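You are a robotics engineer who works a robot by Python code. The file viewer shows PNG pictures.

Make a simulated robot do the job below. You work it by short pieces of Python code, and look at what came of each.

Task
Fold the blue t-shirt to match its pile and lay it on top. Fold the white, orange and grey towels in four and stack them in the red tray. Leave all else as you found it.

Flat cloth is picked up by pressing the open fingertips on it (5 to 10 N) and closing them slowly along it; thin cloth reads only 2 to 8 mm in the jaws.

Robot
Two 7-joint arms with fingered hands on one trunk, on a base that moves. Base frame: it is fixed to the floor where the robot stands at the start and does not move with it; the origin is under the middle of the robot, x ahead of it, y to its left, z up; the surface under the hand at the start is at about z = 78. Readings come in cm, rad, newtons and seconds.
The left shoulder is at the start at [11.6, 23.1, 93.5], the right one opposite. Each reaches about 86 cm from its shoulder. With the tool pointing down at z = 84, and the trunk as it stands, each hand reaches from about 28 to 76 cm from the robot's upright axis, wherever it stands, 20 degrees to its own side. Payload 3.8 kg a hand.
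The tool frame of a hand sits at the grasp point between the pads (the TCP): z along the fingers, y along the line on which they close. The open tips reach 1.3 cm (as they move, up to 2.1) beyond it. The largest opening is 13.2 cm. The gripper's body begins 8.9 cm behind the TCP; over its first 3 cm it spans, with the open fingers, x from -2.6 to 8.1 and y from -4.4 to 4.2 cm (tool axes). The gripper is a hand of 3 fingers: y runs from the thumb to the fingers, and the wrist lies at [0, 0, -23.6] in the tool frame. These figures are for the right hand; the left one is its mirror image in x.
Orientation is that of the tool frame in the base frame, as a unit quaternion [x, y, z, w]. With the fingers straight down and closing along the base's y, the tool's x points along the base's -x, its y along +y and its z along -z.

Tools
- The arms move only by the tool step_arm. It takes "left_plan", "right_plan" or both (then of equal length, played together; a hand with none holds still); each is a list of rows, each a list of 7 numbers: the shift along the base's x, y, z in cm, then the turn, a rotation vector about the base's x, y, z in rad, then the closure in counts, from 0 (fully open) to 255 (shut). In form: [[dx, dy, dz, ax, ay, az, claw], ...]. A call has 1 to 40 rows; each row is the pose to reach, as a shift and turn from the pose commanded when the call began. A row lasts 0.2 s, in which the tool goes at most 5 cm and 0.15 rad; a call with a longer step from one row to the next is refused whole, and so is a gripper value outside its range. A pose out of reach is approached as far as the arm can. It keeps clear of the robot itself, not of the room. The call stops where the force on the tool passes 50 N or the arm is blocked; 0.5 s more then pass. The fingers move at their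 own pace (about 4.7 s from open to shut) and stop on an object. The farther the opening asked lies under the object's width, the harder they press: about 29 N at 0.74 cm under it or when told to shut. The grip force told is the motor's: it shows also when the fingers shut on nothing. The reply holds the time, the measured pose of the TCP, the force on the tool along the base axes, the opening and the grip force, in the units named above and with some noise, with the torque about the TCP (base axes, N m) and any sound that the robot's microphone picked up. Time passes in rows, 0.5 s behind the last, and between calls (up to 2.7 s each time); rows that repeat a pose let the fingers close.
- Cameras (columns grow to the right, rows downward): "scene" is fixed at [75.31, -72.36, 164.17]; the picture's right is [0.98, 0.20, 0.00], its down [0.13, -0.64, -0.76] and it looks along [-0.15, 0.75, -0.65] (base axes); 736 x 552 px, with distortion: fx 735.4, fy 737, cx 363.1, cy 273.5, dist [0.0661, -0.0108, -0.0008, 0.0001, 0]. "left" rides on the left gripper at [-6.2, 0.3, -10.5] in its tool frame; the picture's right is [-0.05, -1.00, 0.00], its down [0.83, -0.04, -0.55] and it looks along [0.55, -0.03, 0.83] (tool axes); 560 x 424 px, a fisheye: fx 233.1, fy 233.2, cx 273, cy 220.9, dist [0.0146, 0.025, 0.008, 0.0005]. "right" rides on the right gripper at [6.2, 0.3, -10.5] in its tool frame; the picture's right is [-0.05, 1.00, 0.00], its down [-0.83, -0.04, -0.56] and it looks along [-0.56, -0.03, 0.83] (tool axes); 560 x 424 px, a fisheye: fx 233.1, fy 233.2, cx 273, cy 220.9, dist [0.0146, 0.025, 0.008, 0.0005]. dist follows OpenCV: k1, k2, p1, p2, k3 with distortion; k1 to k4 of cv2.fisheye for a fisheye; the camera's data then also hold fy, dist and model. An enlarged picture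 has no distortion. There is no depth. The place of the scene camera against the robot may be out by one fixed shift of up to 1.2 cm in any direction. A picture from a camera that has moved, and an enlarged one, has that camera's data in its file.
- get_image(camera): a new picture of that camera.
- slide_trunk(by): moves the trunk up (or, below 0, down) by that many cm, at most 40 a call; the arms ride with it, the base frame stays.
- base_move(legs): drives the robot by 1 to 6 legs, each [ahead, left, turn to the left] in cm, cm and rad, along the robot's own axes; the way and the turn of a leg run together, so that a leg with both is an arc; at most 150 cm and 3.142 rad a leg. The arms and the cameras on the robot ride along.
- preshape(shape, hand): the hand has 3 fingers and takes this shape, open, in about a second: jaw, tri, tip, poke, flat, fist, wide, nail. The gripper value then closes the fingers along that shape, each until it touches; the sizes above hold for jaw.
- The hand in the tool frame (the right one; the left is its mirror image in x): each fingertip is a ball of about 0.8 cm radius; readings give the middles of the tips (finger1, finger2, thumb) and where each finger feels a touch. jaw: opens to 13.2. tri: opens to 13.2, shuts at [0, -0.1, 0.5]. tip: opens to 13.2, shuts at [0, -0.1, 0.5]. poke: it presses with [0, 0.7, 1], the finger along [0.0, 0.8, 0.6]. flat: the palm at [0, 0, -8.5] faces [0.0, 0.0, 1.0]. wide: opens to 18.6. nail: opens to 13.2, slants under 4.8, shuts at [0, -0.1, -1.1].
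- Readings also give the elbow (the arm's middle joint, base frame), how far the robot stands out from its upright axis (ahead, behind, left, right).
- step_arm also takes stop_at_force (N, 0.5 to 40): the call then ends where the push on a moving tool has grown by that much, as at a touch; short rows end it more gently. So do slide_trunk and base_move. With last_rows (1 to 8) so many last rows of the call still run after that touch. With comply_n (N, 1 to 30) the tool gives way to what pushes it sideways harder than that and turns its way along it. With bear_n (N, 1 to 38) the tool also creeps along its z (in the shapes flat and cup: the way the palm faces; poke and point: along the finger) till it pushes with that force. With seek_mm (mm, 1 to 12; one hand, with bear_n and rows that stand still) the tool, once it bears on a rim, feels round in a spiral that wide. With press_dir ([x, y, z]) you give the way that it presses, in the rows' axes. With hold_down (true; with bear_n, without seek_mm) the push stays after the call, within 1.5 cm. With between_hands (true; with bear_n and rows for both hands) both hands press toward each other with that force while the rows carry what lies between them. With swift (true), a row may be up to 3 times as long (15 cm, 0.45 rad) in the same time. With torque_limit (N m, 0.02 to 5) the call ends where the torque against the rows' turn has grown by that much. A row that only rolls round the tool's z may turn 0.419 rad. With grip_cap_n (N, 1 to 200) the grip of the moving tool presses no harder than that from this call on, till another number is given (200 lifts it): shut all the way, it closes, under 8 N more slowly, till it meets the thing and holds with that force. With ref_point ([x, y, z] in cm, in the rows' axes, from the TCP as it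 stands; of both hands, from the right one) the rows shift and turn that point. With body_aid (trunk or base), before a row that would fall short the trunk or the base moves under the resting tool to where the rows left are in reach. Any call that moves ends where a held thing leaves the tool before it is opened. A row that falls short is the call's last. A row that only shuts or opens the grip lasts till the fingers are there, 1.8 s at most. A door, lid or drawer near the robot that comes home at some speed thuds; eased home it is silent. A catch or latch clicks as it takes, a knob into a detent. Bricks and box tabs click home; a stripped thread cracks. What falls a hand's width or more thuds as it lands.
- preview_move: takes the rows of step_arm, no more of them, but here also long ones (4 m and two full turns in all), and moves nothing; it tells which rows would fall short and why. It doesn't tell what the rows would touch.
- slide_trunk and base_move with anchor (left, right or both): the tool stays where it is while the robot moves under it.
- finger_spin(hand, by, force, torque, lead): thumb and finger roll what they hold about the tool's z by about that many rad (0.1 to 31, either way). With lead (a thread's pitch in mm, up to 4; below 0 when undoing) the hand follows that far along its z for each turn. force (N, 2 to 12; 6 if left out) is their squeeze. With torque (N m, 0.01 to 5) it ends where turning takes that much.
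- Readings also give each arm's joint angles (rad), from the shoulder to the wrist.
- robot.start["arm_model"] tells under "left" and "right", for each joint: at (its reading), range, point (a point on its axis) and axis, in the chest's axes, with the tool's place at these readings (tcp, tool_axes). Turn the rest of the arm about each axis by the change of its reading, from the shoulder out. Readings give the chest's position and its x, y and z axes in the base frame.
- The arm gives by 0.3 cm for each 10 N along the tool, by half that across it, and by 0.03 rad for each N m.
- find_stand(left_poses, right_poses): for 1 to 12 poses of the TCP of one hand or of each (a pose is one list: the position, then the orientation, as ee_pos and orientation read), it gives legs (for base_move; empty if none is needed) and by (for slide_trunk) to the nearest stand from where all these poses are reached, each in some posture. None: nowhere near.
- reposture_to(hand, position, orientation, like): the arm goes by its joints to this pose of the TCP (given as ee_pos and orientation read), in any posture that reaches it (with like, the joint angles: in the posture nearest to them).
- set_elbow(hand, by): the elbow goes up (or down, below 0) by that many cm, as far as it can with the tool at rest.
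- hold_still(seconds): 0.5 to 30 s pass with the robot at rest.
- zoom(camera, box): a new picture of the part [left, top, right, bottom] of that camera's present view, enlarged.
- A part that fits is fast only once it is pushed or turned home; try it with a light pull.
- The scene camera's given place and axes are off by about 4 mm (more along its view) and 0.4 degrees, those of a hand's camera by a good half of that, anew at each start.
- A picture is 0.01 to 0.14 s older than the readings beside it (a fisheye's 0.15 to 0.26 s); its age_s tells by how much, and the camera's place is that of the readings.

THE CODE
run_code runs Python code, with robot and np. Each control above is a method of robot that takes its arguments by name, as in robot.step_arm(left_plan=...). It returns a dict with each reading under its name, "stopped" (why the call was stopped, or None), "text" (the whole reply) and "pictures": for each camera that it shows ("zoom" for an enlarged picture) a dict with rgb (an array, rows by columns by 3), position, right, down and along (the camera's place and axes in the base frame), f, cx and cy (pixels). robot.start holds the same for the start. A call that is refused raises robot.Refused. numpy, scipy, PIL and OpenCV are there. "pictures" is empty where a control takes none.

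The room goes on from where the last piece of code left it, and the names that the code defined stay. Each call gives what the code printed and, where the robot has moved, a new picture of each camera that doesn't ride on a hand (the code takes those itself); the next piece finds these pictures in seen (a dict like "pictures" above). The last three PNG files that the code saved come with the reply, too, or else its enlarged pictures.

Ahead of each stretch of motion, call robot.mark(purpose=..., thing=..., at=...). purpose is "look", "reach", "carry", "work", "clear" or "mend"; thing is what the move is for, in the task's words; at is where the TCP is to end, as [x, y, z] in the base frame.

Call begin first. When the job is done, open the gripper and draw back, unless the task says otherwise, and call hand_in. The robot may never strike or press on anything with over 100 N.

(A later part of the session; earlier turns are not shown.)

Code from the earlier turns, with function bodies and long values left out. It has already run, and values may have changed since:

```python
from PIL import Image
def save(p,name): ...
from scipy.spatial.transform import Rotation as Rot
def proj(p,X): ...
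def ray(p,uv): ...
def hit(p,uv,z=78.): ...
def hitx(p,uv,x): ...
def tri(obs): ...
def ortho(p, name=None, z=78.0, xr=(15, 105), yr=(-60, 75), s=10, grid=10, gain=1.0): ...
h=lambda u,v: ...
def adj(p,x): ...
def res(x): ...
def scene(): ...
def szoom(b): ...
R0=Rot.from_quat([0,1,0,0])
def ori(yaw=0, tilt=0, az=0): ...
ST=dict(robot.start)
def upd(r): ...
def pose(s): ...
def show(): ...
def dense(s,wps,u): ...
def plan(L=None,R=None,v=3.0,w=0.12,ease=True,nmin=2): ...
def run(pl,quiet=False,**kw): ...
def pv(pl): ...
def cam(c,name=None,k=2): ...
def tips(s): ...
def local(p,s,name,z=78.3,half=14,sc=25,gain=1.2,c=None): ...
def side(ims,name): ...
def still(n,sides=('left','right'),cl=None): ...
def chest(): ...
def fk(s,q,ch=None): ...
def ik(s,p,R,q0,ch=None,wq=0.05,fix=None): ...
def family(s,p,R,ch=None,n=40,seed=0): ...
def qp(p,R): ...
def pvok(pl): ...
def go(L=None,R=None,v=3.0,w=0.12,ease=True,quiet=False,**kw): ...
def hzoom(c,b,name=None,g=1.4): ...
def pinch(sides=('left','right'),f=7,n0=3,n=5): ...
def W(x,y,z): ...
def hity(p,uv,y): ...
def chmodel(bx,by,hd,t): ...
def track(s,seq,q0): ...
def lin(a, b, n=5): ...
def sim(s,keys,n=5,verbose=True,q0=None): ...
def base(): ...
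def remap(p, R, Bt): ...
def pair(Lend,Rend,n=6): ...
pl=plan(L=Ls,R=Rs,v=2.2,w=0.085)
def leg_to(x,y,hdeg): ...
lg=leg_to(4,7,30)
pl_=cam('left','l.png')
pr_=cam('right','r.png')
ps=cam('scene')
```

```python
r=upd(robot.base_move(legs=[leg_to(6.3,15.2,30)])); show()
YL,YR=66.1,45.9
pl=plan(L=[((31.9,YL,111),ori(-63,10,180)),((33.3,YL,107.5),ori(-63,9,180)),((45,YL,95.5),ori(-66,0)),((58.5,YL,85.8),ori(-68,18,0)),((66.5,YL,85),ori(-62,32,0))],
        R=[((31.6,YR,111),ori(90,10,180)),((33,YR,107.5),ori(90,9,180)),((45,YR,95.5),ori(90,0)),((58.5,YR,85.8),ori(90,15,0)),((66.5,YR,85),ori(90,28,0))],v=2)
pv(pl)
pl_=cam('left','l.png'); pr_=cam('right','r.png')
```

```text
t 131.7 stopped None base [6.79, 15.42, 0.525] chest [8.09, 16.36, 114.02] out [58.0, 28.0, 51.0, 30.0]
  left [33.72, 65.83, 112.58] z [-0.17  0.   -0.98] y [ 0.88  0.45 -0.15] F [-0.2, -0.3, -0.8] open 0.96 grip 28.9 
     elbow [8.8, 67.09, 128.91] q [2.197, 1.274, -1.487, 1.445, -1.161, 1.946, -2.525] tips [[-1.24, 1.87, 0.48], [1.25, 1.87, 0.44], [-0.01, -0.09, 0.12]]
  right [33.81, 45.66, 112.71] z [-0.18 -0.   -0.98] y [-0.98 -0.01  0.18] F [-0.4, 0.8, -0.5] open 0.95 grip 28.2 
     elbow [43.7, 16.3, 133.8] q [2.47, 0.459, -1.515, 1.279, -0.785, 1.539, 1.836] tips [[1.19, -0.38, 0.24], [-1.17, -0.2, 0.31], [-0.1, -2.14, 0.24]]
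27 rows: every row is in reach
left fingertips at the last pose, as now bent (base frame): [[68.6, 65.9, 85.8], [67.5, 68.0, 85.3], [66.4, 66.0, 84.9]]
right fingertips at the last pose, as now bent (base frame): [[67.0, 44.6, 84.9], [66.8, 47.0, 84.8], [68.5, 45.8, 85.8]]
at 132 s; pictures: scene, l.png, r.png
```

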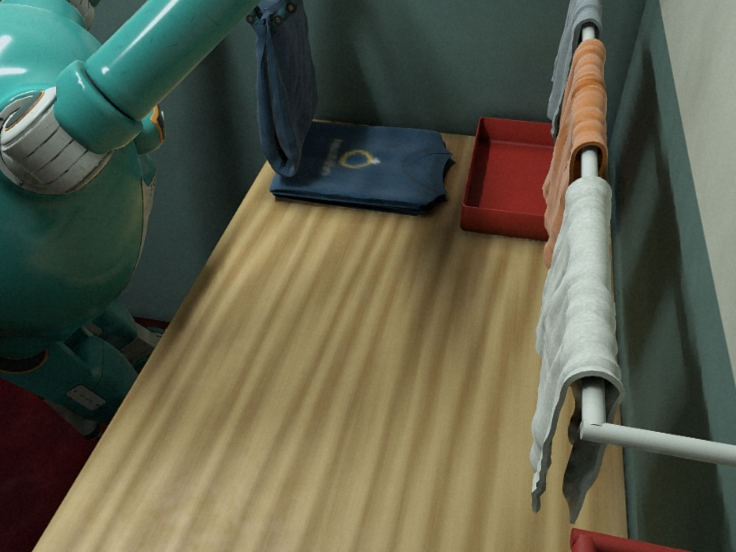

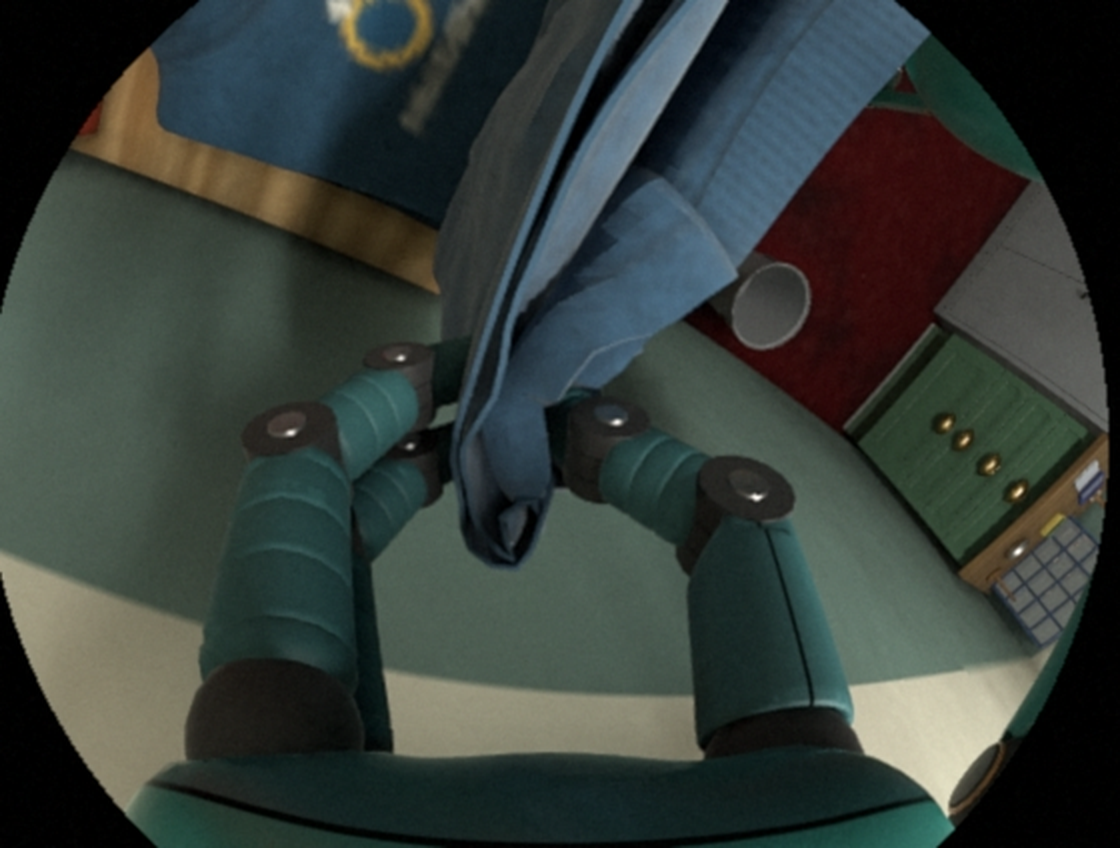

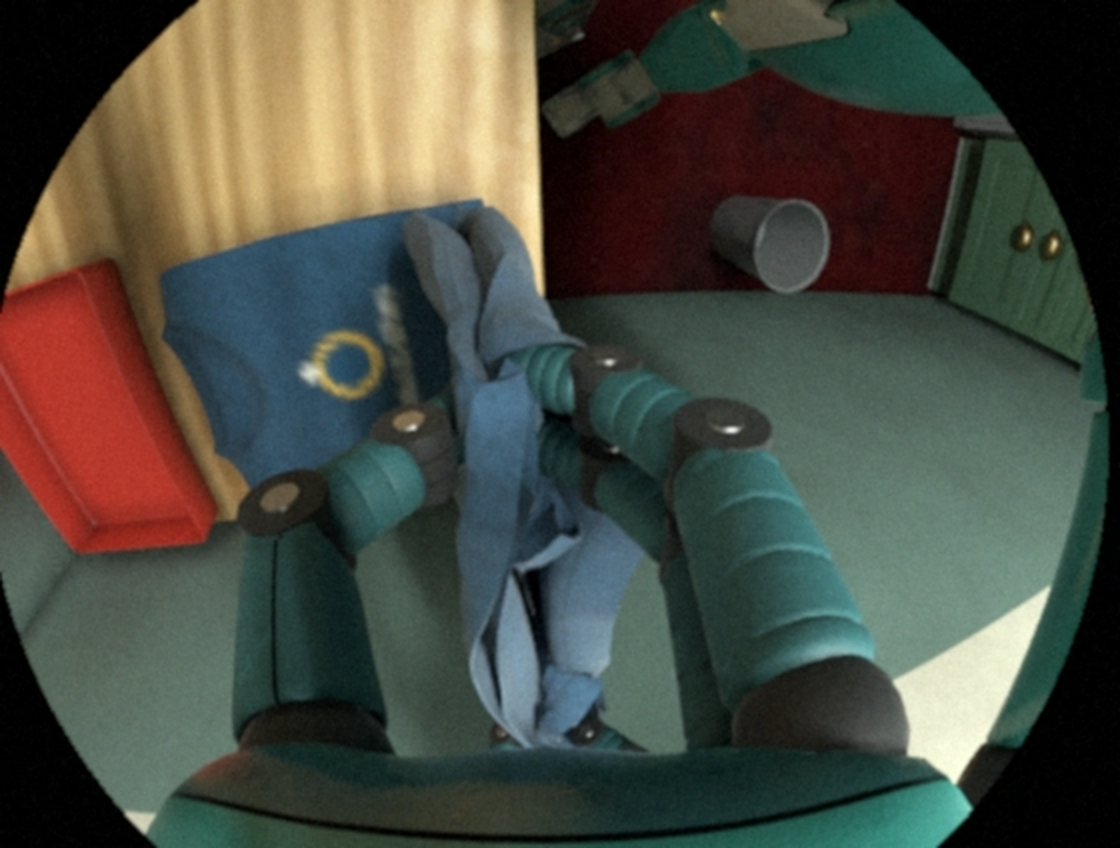

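```python
robot.mark(purpose='carry',thing='folded blue t-shirt, onto its pile',at=[58.5,66,85.8])
r=upd(robot.set_elbow(hand='left',by=7)); show()
YL,YR=65.9,45.7
go(L=[((32.0,YL,111),ori(-63,12,180)),((32.2,YL,109),ori(-63,12,180)),((35.5,YL,105),ori(-63,10,180))],
   R=[((31.8,YR,111),ori(90,10,180)),((32.0,YR,109),ori(90,10,180)),((35.3,YR,105),ori(90,8,180))],v=1.1)
pl_=cam('left','l.png'); pr_=cam('right','r.png')
a=szoom([240,60,440,220]); Image.fromarray(np.clip(a['rgb']*1.7,0,255).astype(np.uint8)).resize((1472,1100),Image.LANCZOS).save('a.png')
```

```text
t 133.6 stopped None base [6.79, 15.44, 0.525] chest [8.13, 16.29, 113.97] out [58.0, 28.0, 49.0, 30.0]
  left [33.69, 65.7, 112.65] z [-0.17  0.   -0.98] y [ 0.88  0.45 -0.15] F [0.0, -0.4, -0.9] open 0.96 grip 29.3 
     elbow [7.99, 63.2, 135.7] q [2.616, 1.204, -2.159, 1.442, -0.904, 1.691, -2.679] tips [[-1.24, 1.87, 0.48], [1.25, 1.87, 0.44], [-0.01, -0.09, 0.12]]
  right [33.84, 45.6, 112.69] z [-0.18  0.   -0.98] y [-0.98 -0.01  0.18] F [-0.1, 0.1, -0.5] open 0.95 grip 29.1 
     elbow [43.79, 16.39, 133.72] q [2.471, 0.459, -1.515, 1.278, -0.785, 1.541, 1.838] tips [[1.19, -0.38, 0.24], [-1.17, -0.2, 0.31], [-0.1, -2.14, 0.24]]
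t 136.8 stopped None base [6.79, 15.44, 0.525] chest [8.07, 16.3, 114.08] out [59.0, 28.0, 49.0, 30.0]
  left [35.48, 65.97, 104.97] z [-0.17  0.   -0.98] y [ 0.88  0.45 -0.15] F [-0.4, -1.0, -0.5] open 0.96 grip 29.0 
     elbow [10.12, 64.59, 132.69] q [2.44, 1.189, -2.112, 1.494, -0.972, 1.539, -2.635] tips [[-1.24, 1.87, 0.48], [1.25, 1.87, 0.44], [-0.01, -0.09, 0.12]]
  right [35.29, 45.71, 105.01] z [-0.14  0.   -0.99] y [-0.99  0.    0.14] F [-0.3, 0.6, -0.4] open 0.95 grip 29.4 
     elbow [45.49, 16.72, 131.11] q [2.379, 0.457, -1.592, 1.403, -0.89, 1.384, 1.869] tips [[1.19, -0.38, 0.24], [-1.17, -0.2, 0.31], [-0.1, -2.14, 0.24]]
at 137 s; pictures: scene, l.png, r.png, a.png
```

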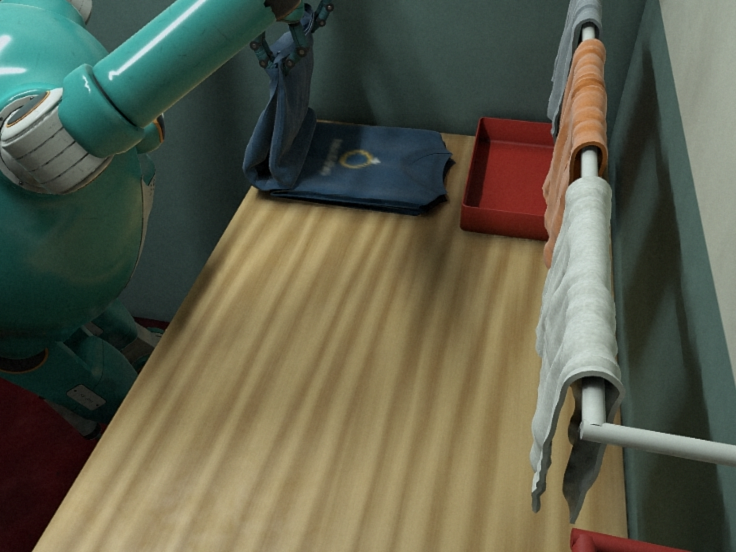

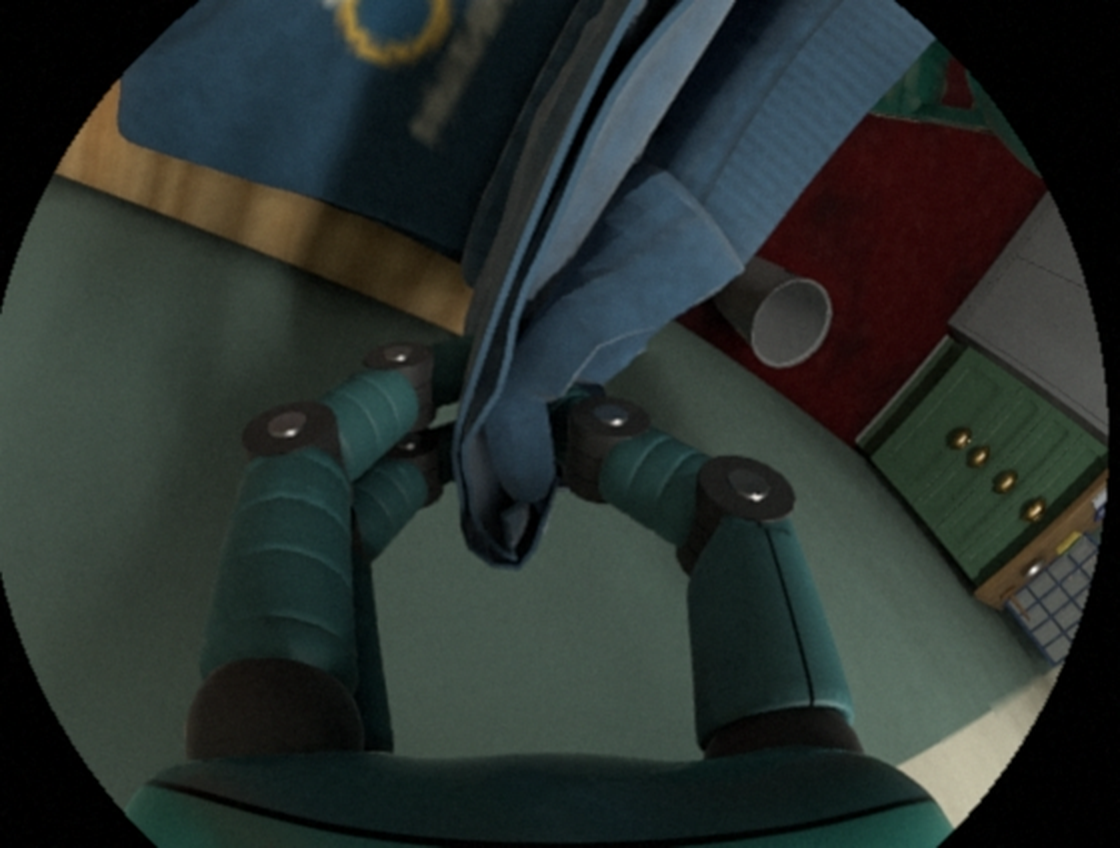

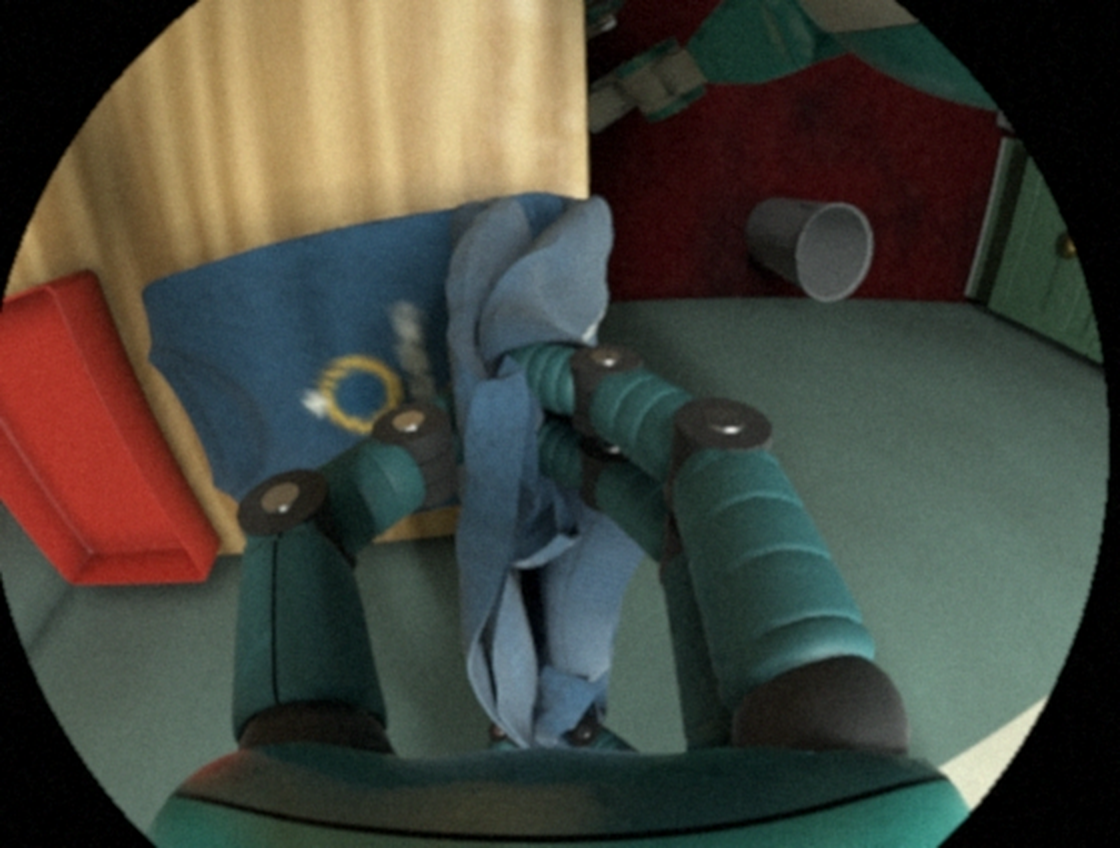

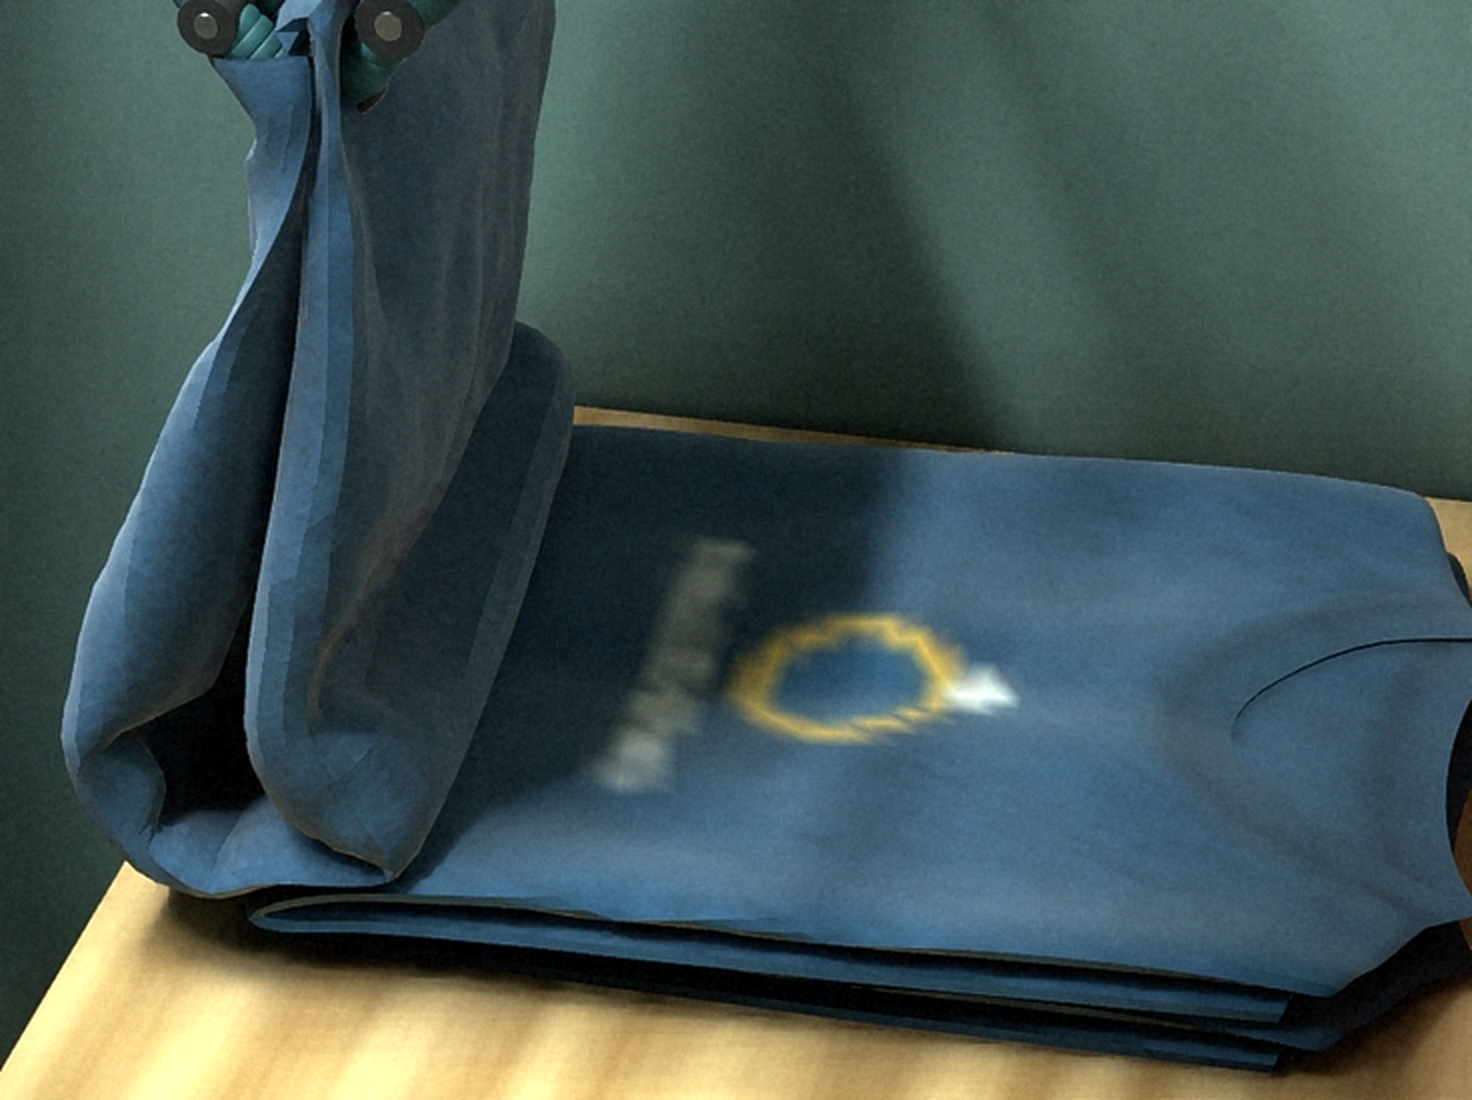

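```python
go(L=[((41,YL,104),ori(-63,6,180)),((47,YL,99.3),ori(-64,0))],
   R=[((40.8,YR,104),ori(90,5,180)),((46.8,YR,99.3),ori(90,0))],v=1.5)
pl_=cam('left','l.png'); pr_=cam('right','r.png')
a=szoom([240,60,470,230]); Image.fromarray(np.clip(a['rgb']*1.7,0,255).astype(np.uint8)).resize((1472,1100),Image.LANCZOS).save('a.png')
```

```text
t 139.7 stopped None base [6.79, 15.44, 0.525] chest [8.06, 16.29, 114.08] out [66.0, 28.0, 44.0, 30.0]
  left [47.0, 65.9, 99.36] z [ 0. -0. -1.] y [ 0.9   0.44 -0.  ] F [-0.1, -0.8, -0.8] open 0.97 grip 29.1 
     elbow [17.71, 62.9, 128.51] q [2.239, 0.958, -2.033, 1.196, -0.962, 1.328, -2.71] tips [[-1.24, 1.87, 0.48], [1.25, 1.87, 0.44], [0.06, 0.01, 0.07]]
  right [46.84, 45.76, 99.28] z [ 0.  0. -1.] y [-1. -0. -0.] F [-0.4, 0.6, -0.4] open 0.94 grip 28.7 
     elbow [47.78, 16.3, 127.71] q [2.271, 0.476, -1.709, 1.279, -1.068, 1.361, 1.691] tips [[1.1, -0.42, 0.17], [-1.17, -0.2, 0.31], [-0.1, -2.14, 0.24]]
at 140 s; pictures: scene, l.png, r.png, a.png
```

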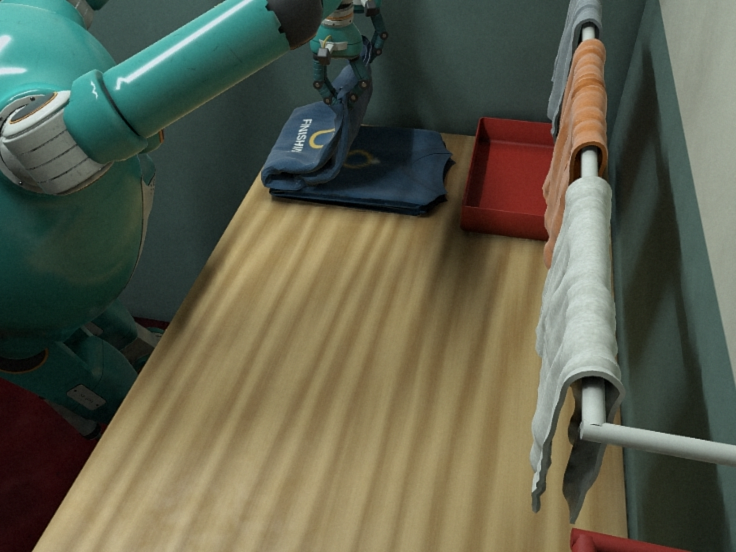

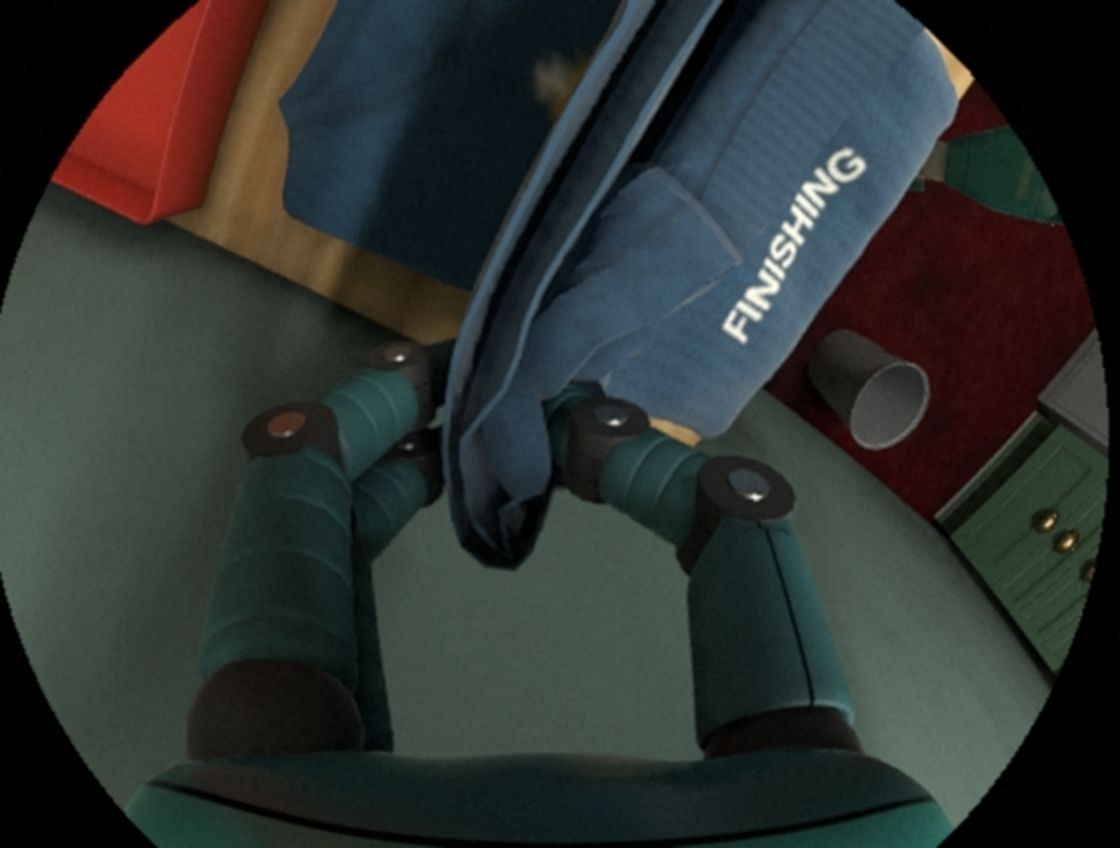

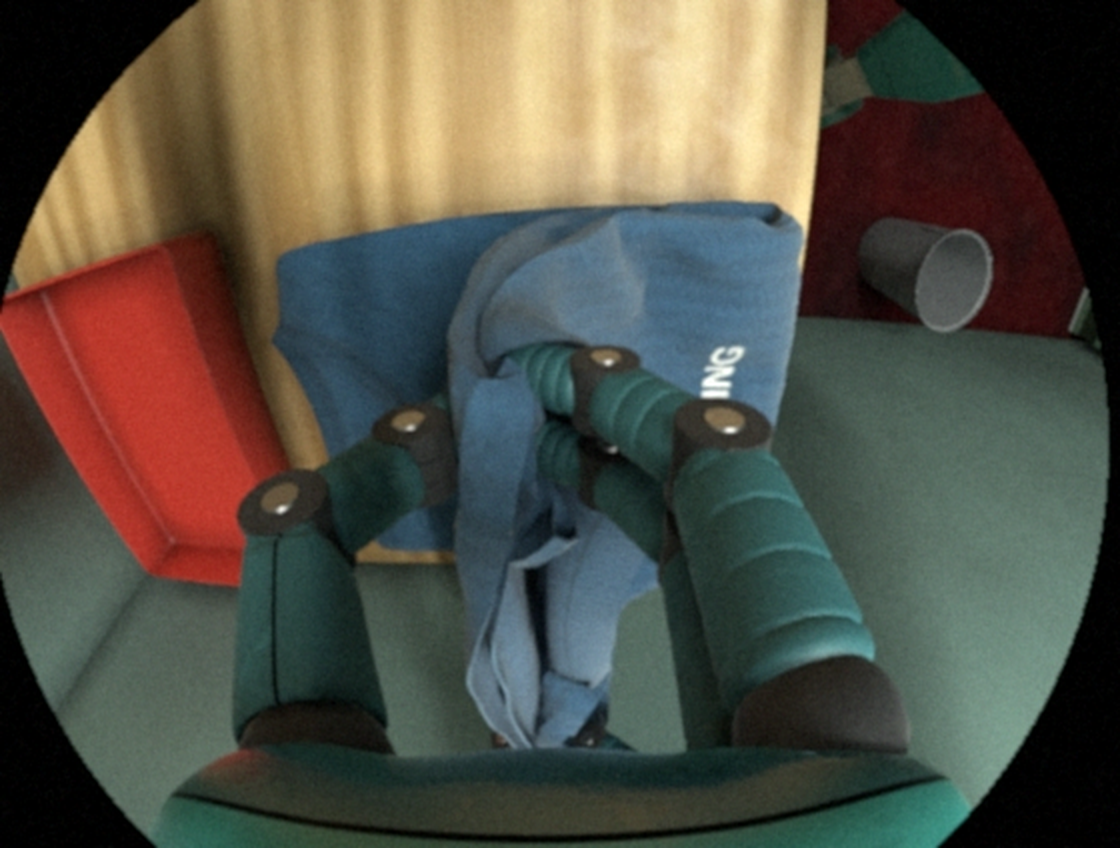

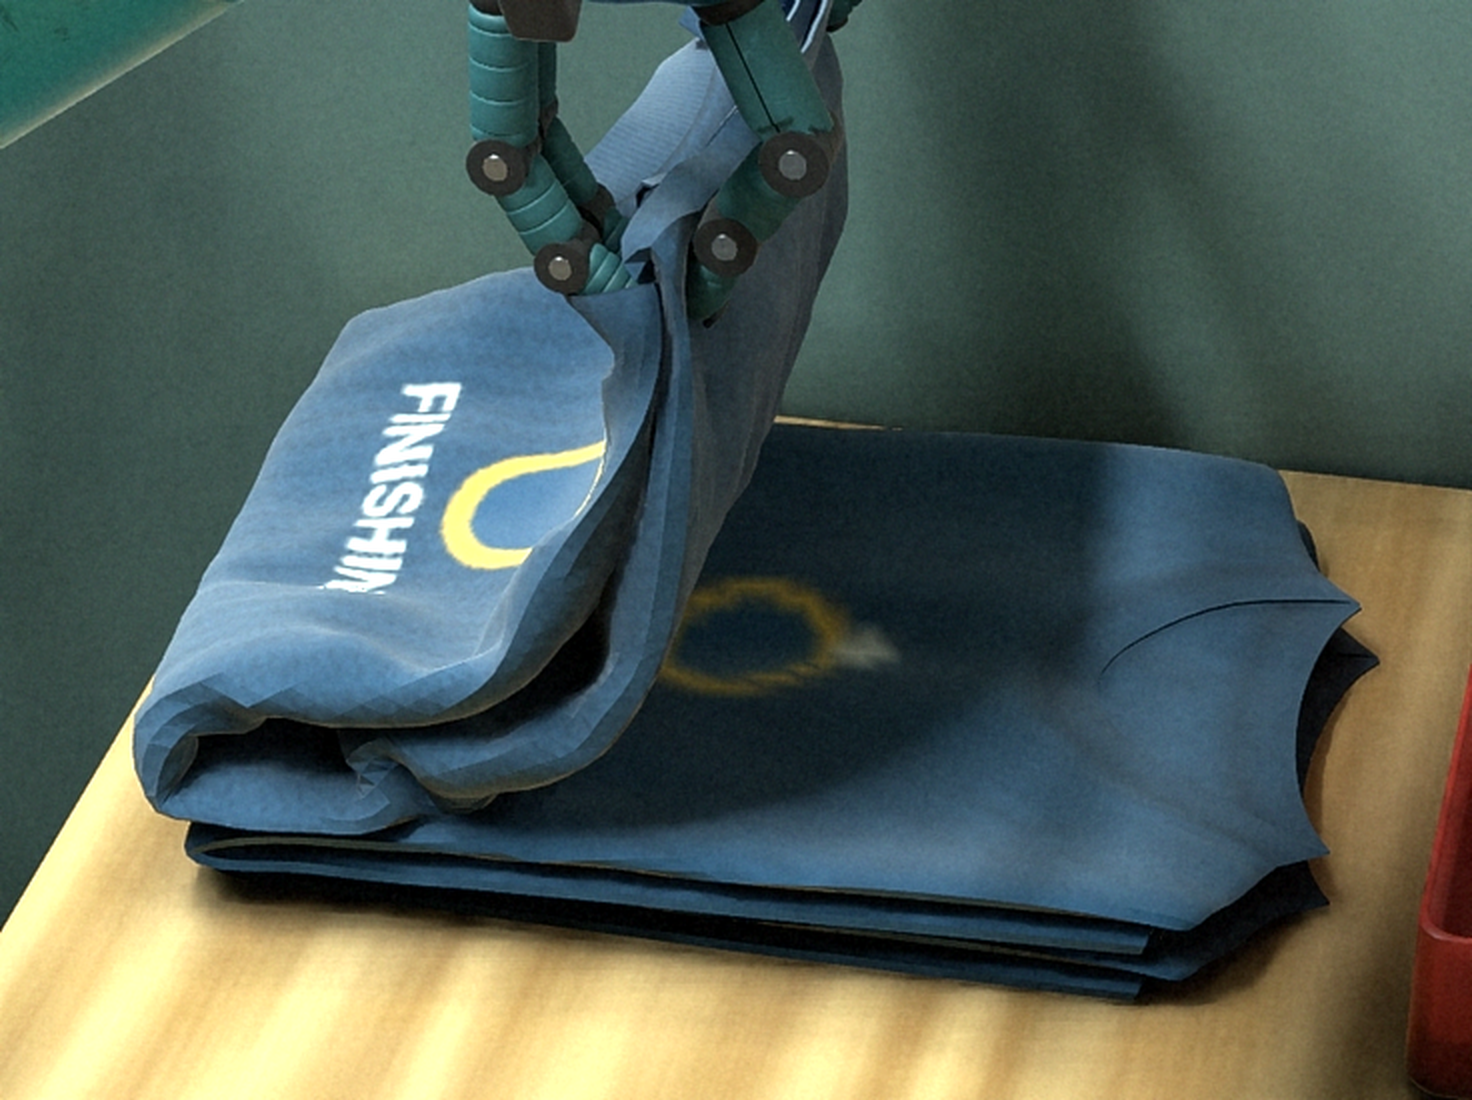

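```python
go(L=[((51.5,YL,97.3),ori(-64,4,0)),((55.5,YL,93.5),ori(-65,10,0))],
   R=[((51.3,YR,97.3),ori(90,4,0)),((55.3,YR,93.5),ori(90,8,0))],v=1.4)
pl_=cam('left','l.png'); pr_=cam('right','r.png')
a=szoom([240,60,470,230]); Image.fromarray(np.clip(a['rgb']*1.7,0,255).astype(np.uint8)).resize((1472,1100),Image.LANCZOS).save('a.png')
```

```text
t 142.7 stopped None base [6.79, 15.44, 0.525] chest [8.06, 16.31, 114.07] out [73.0, 28.0, 40.0, 30.0]
  left [55.48, 65.85, 93.48] z [ 0.17 -0.   -0.98] y [0.89 0.42 0.16] F [-0.2, -1.0, -1.1] open 0.92 grip 29.1 
     elbow [22.51, 61.19, 122.88] q [2.065, 0.789, -1.953, 0.951, -0.988, 1.136, -2.784] tips [[-1.24, 1.87, 0.48], [1.17, 1.94, 0.36], [0.06, 0.01, 0.07]]
  right [55.24, 45.69, 93.51] z [ 0.13 -0.   -0.99] y [-0.99 -0.   -0.13] F [-0.4, 0.5, -0.2] open 0.94 grip 28.7 
     elbow [48.8, 16.9, 124.07] q [2.169, 0.445, -1.803, 1.143, -1.215, 1.285, 1.583] tips [[1.1, -0.42, 0.17], [-1.18, -0.3, 0.31], [-0.07, -2.21, 0.31]]
at 144 s; pictures: scene, l.png, r.png, a.png
```

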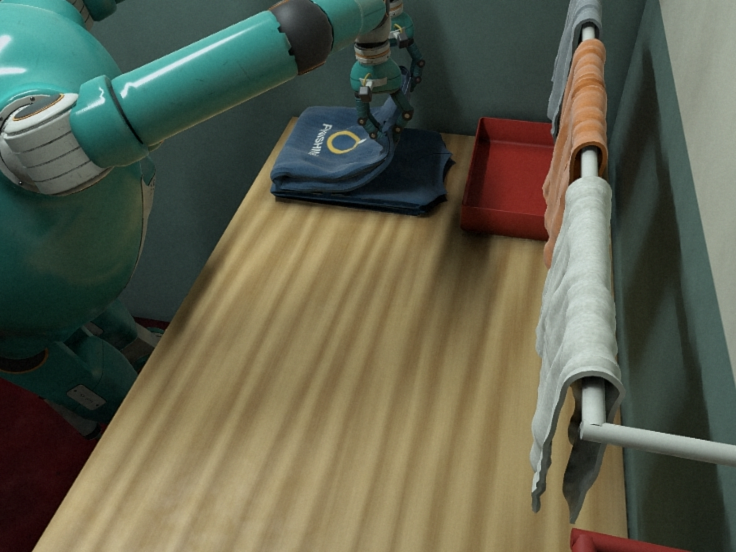

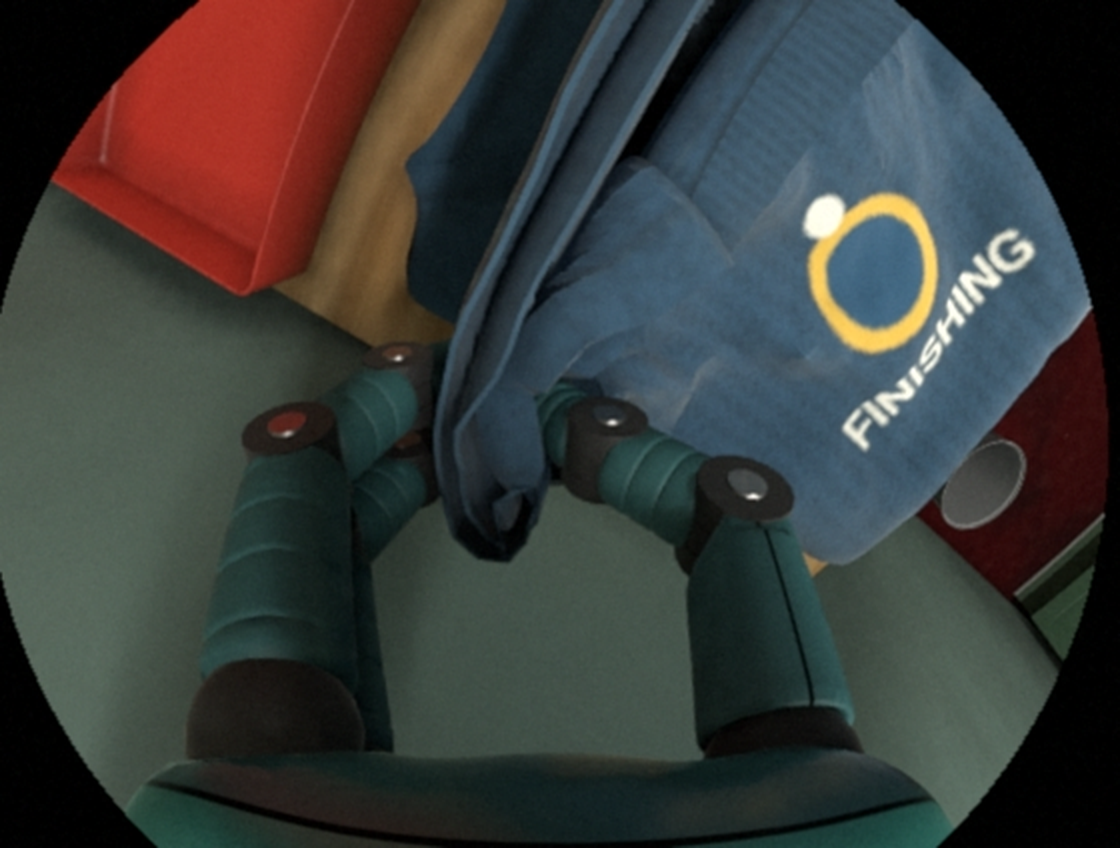

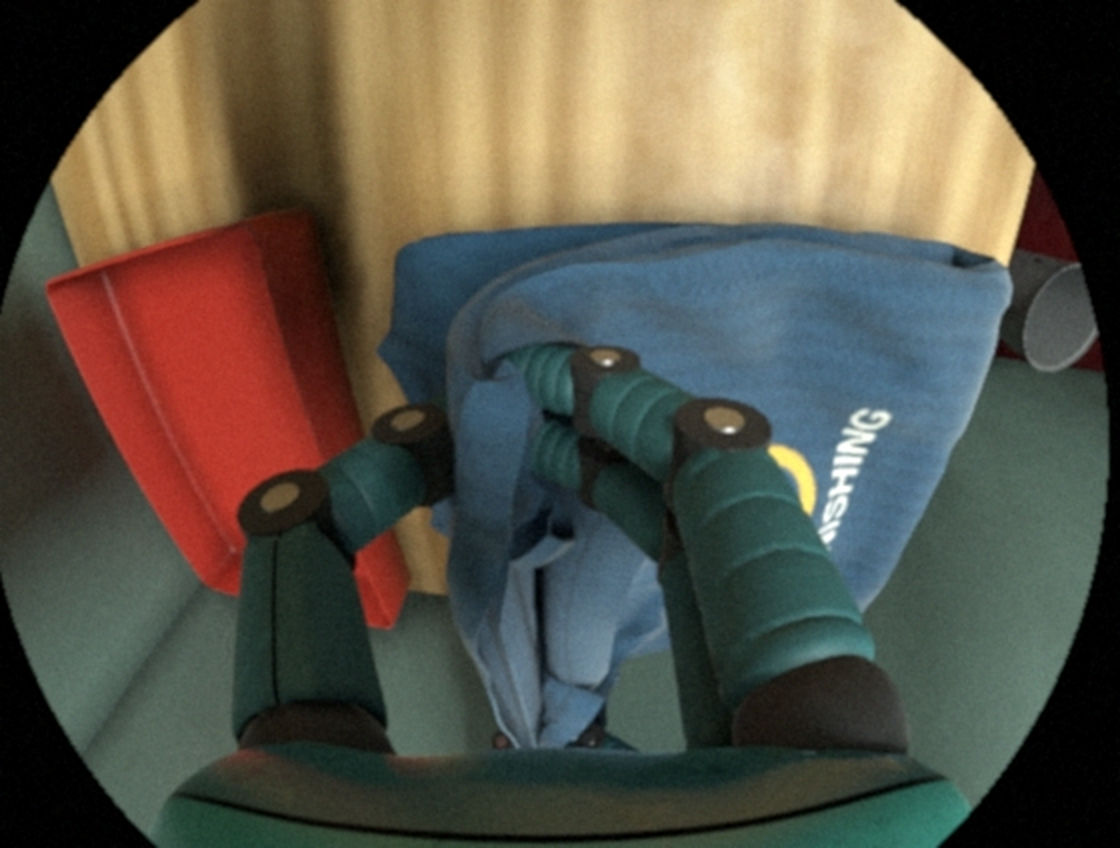

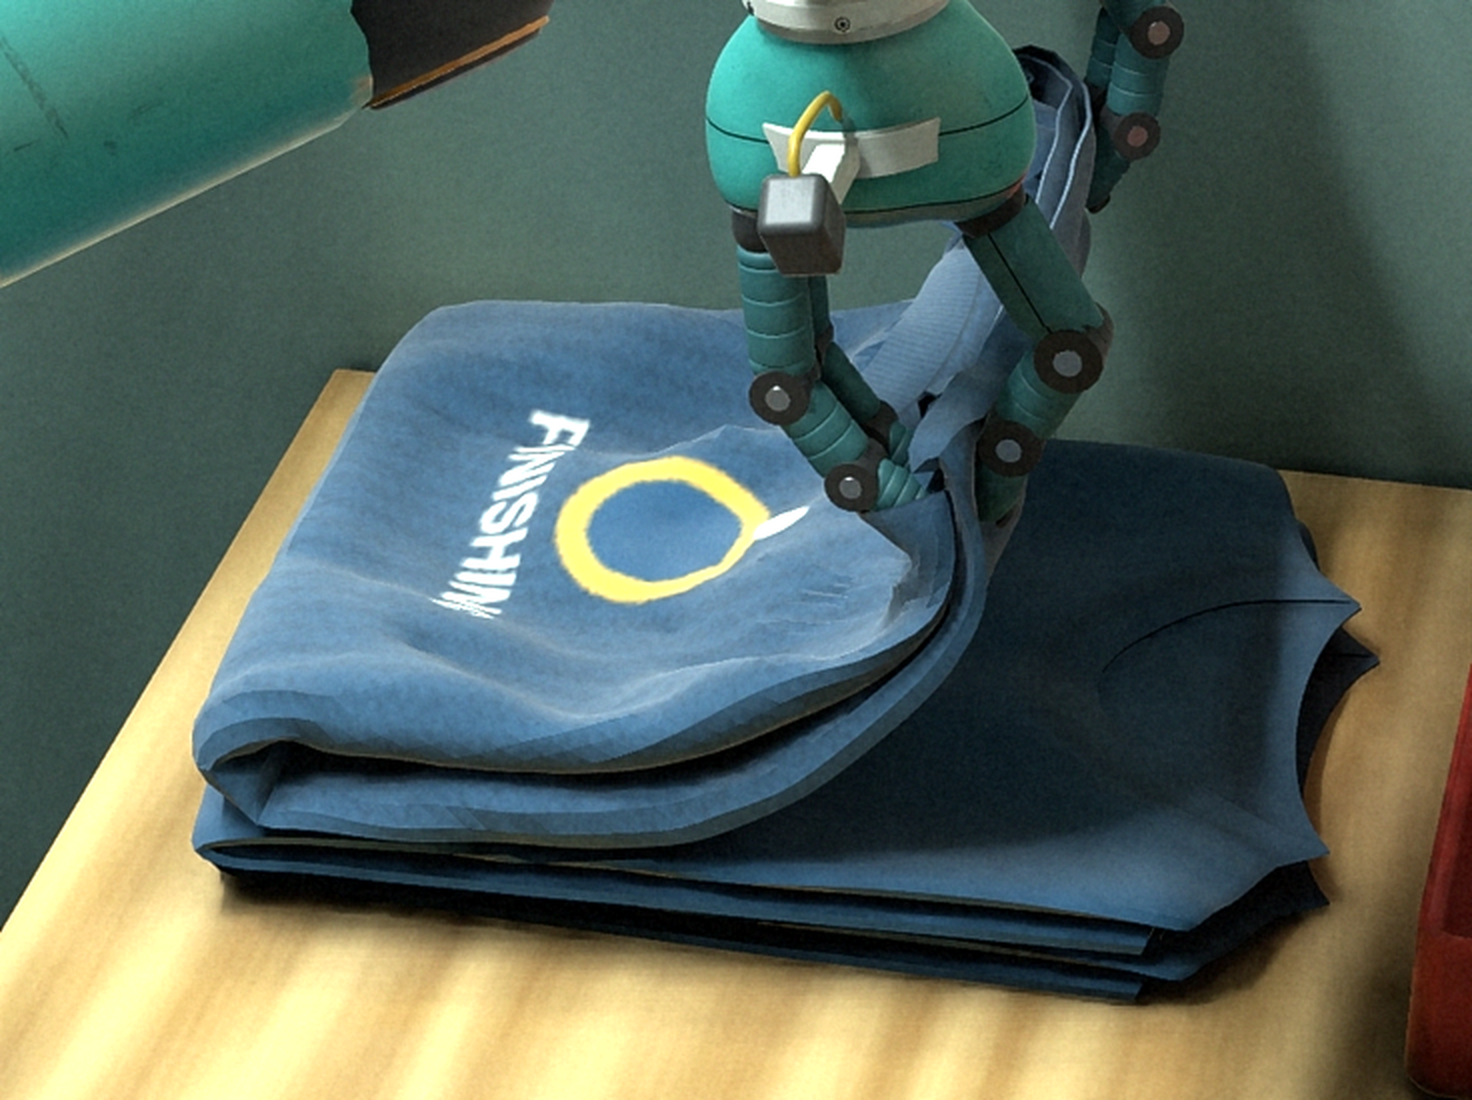

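```python
go(L=[((57.7,YL,89.8),ori(-65,12,0)),((58.7,YL,86.0),ori(-65,14,0)),((59.2,YL,85.6),ori(-65,15,0),205),((60.0,YL,85.6),ori(-65,16,0),172)],
   R=[((57.5,YR,89.8),ori(90,8,0)),((58.5,YR,86.0),ori(90,8,0)),((59.0,YR,85.6),ori(90,9,0),205),((59.8,YR,85.6),ori(90,12,0),172)],v=1.4)
pl_=cam('left','l.png'); pr_=cam('right','r.png')
a=szoom([260,70,490,240]); Image.fromarray(np.clip(a['rgb']*1.7,0,255).astype(np.uint8)).resize((1472,1100),Image.LANCZOS).save('a.png')
```

```text
t 149.9 stopped None base [6.79, 15.44, 0.525] chest [8.09, 16.33, 113.97] out [77.0, 28.0, 36.0, 30.0]
  left [59.93, 66.02, 85.62] z [ 0.27  0.   -0.96] y [0.87 0.42 0.25] F [0.0, 0.4, -0.6] open 4.32 grip 0.1 
     elbow [25.6, 59.08, 116.48] q [1.902, 0.63, -1.944, 0.717, -0.953, 0.974, -2.885] tips [[-1.24, 2.92, 0.55], [1.28, 2.83, 0.52], [-0.04, -3.01, 0.44]]
  right [59.78, 45.67, 85.65] z [ 0.21  0.   -0.98] y [-0.98  0.   -0.21] F [-0.1, -0.5, 0.7] open 4.71 grip 0.0 
     elbow [49.1, 18.1, 118.89] q [2.04, 0.375, -1.878, 1.018, -1.33, 1.164, 1.553] tips [[1.24, 3.29, 0.54], [-1.21, 3.4, 0.47], [-0.03, -2.99, 0.4]]
at 151 s; pictures: scene, l.png, r.png, a.png
```

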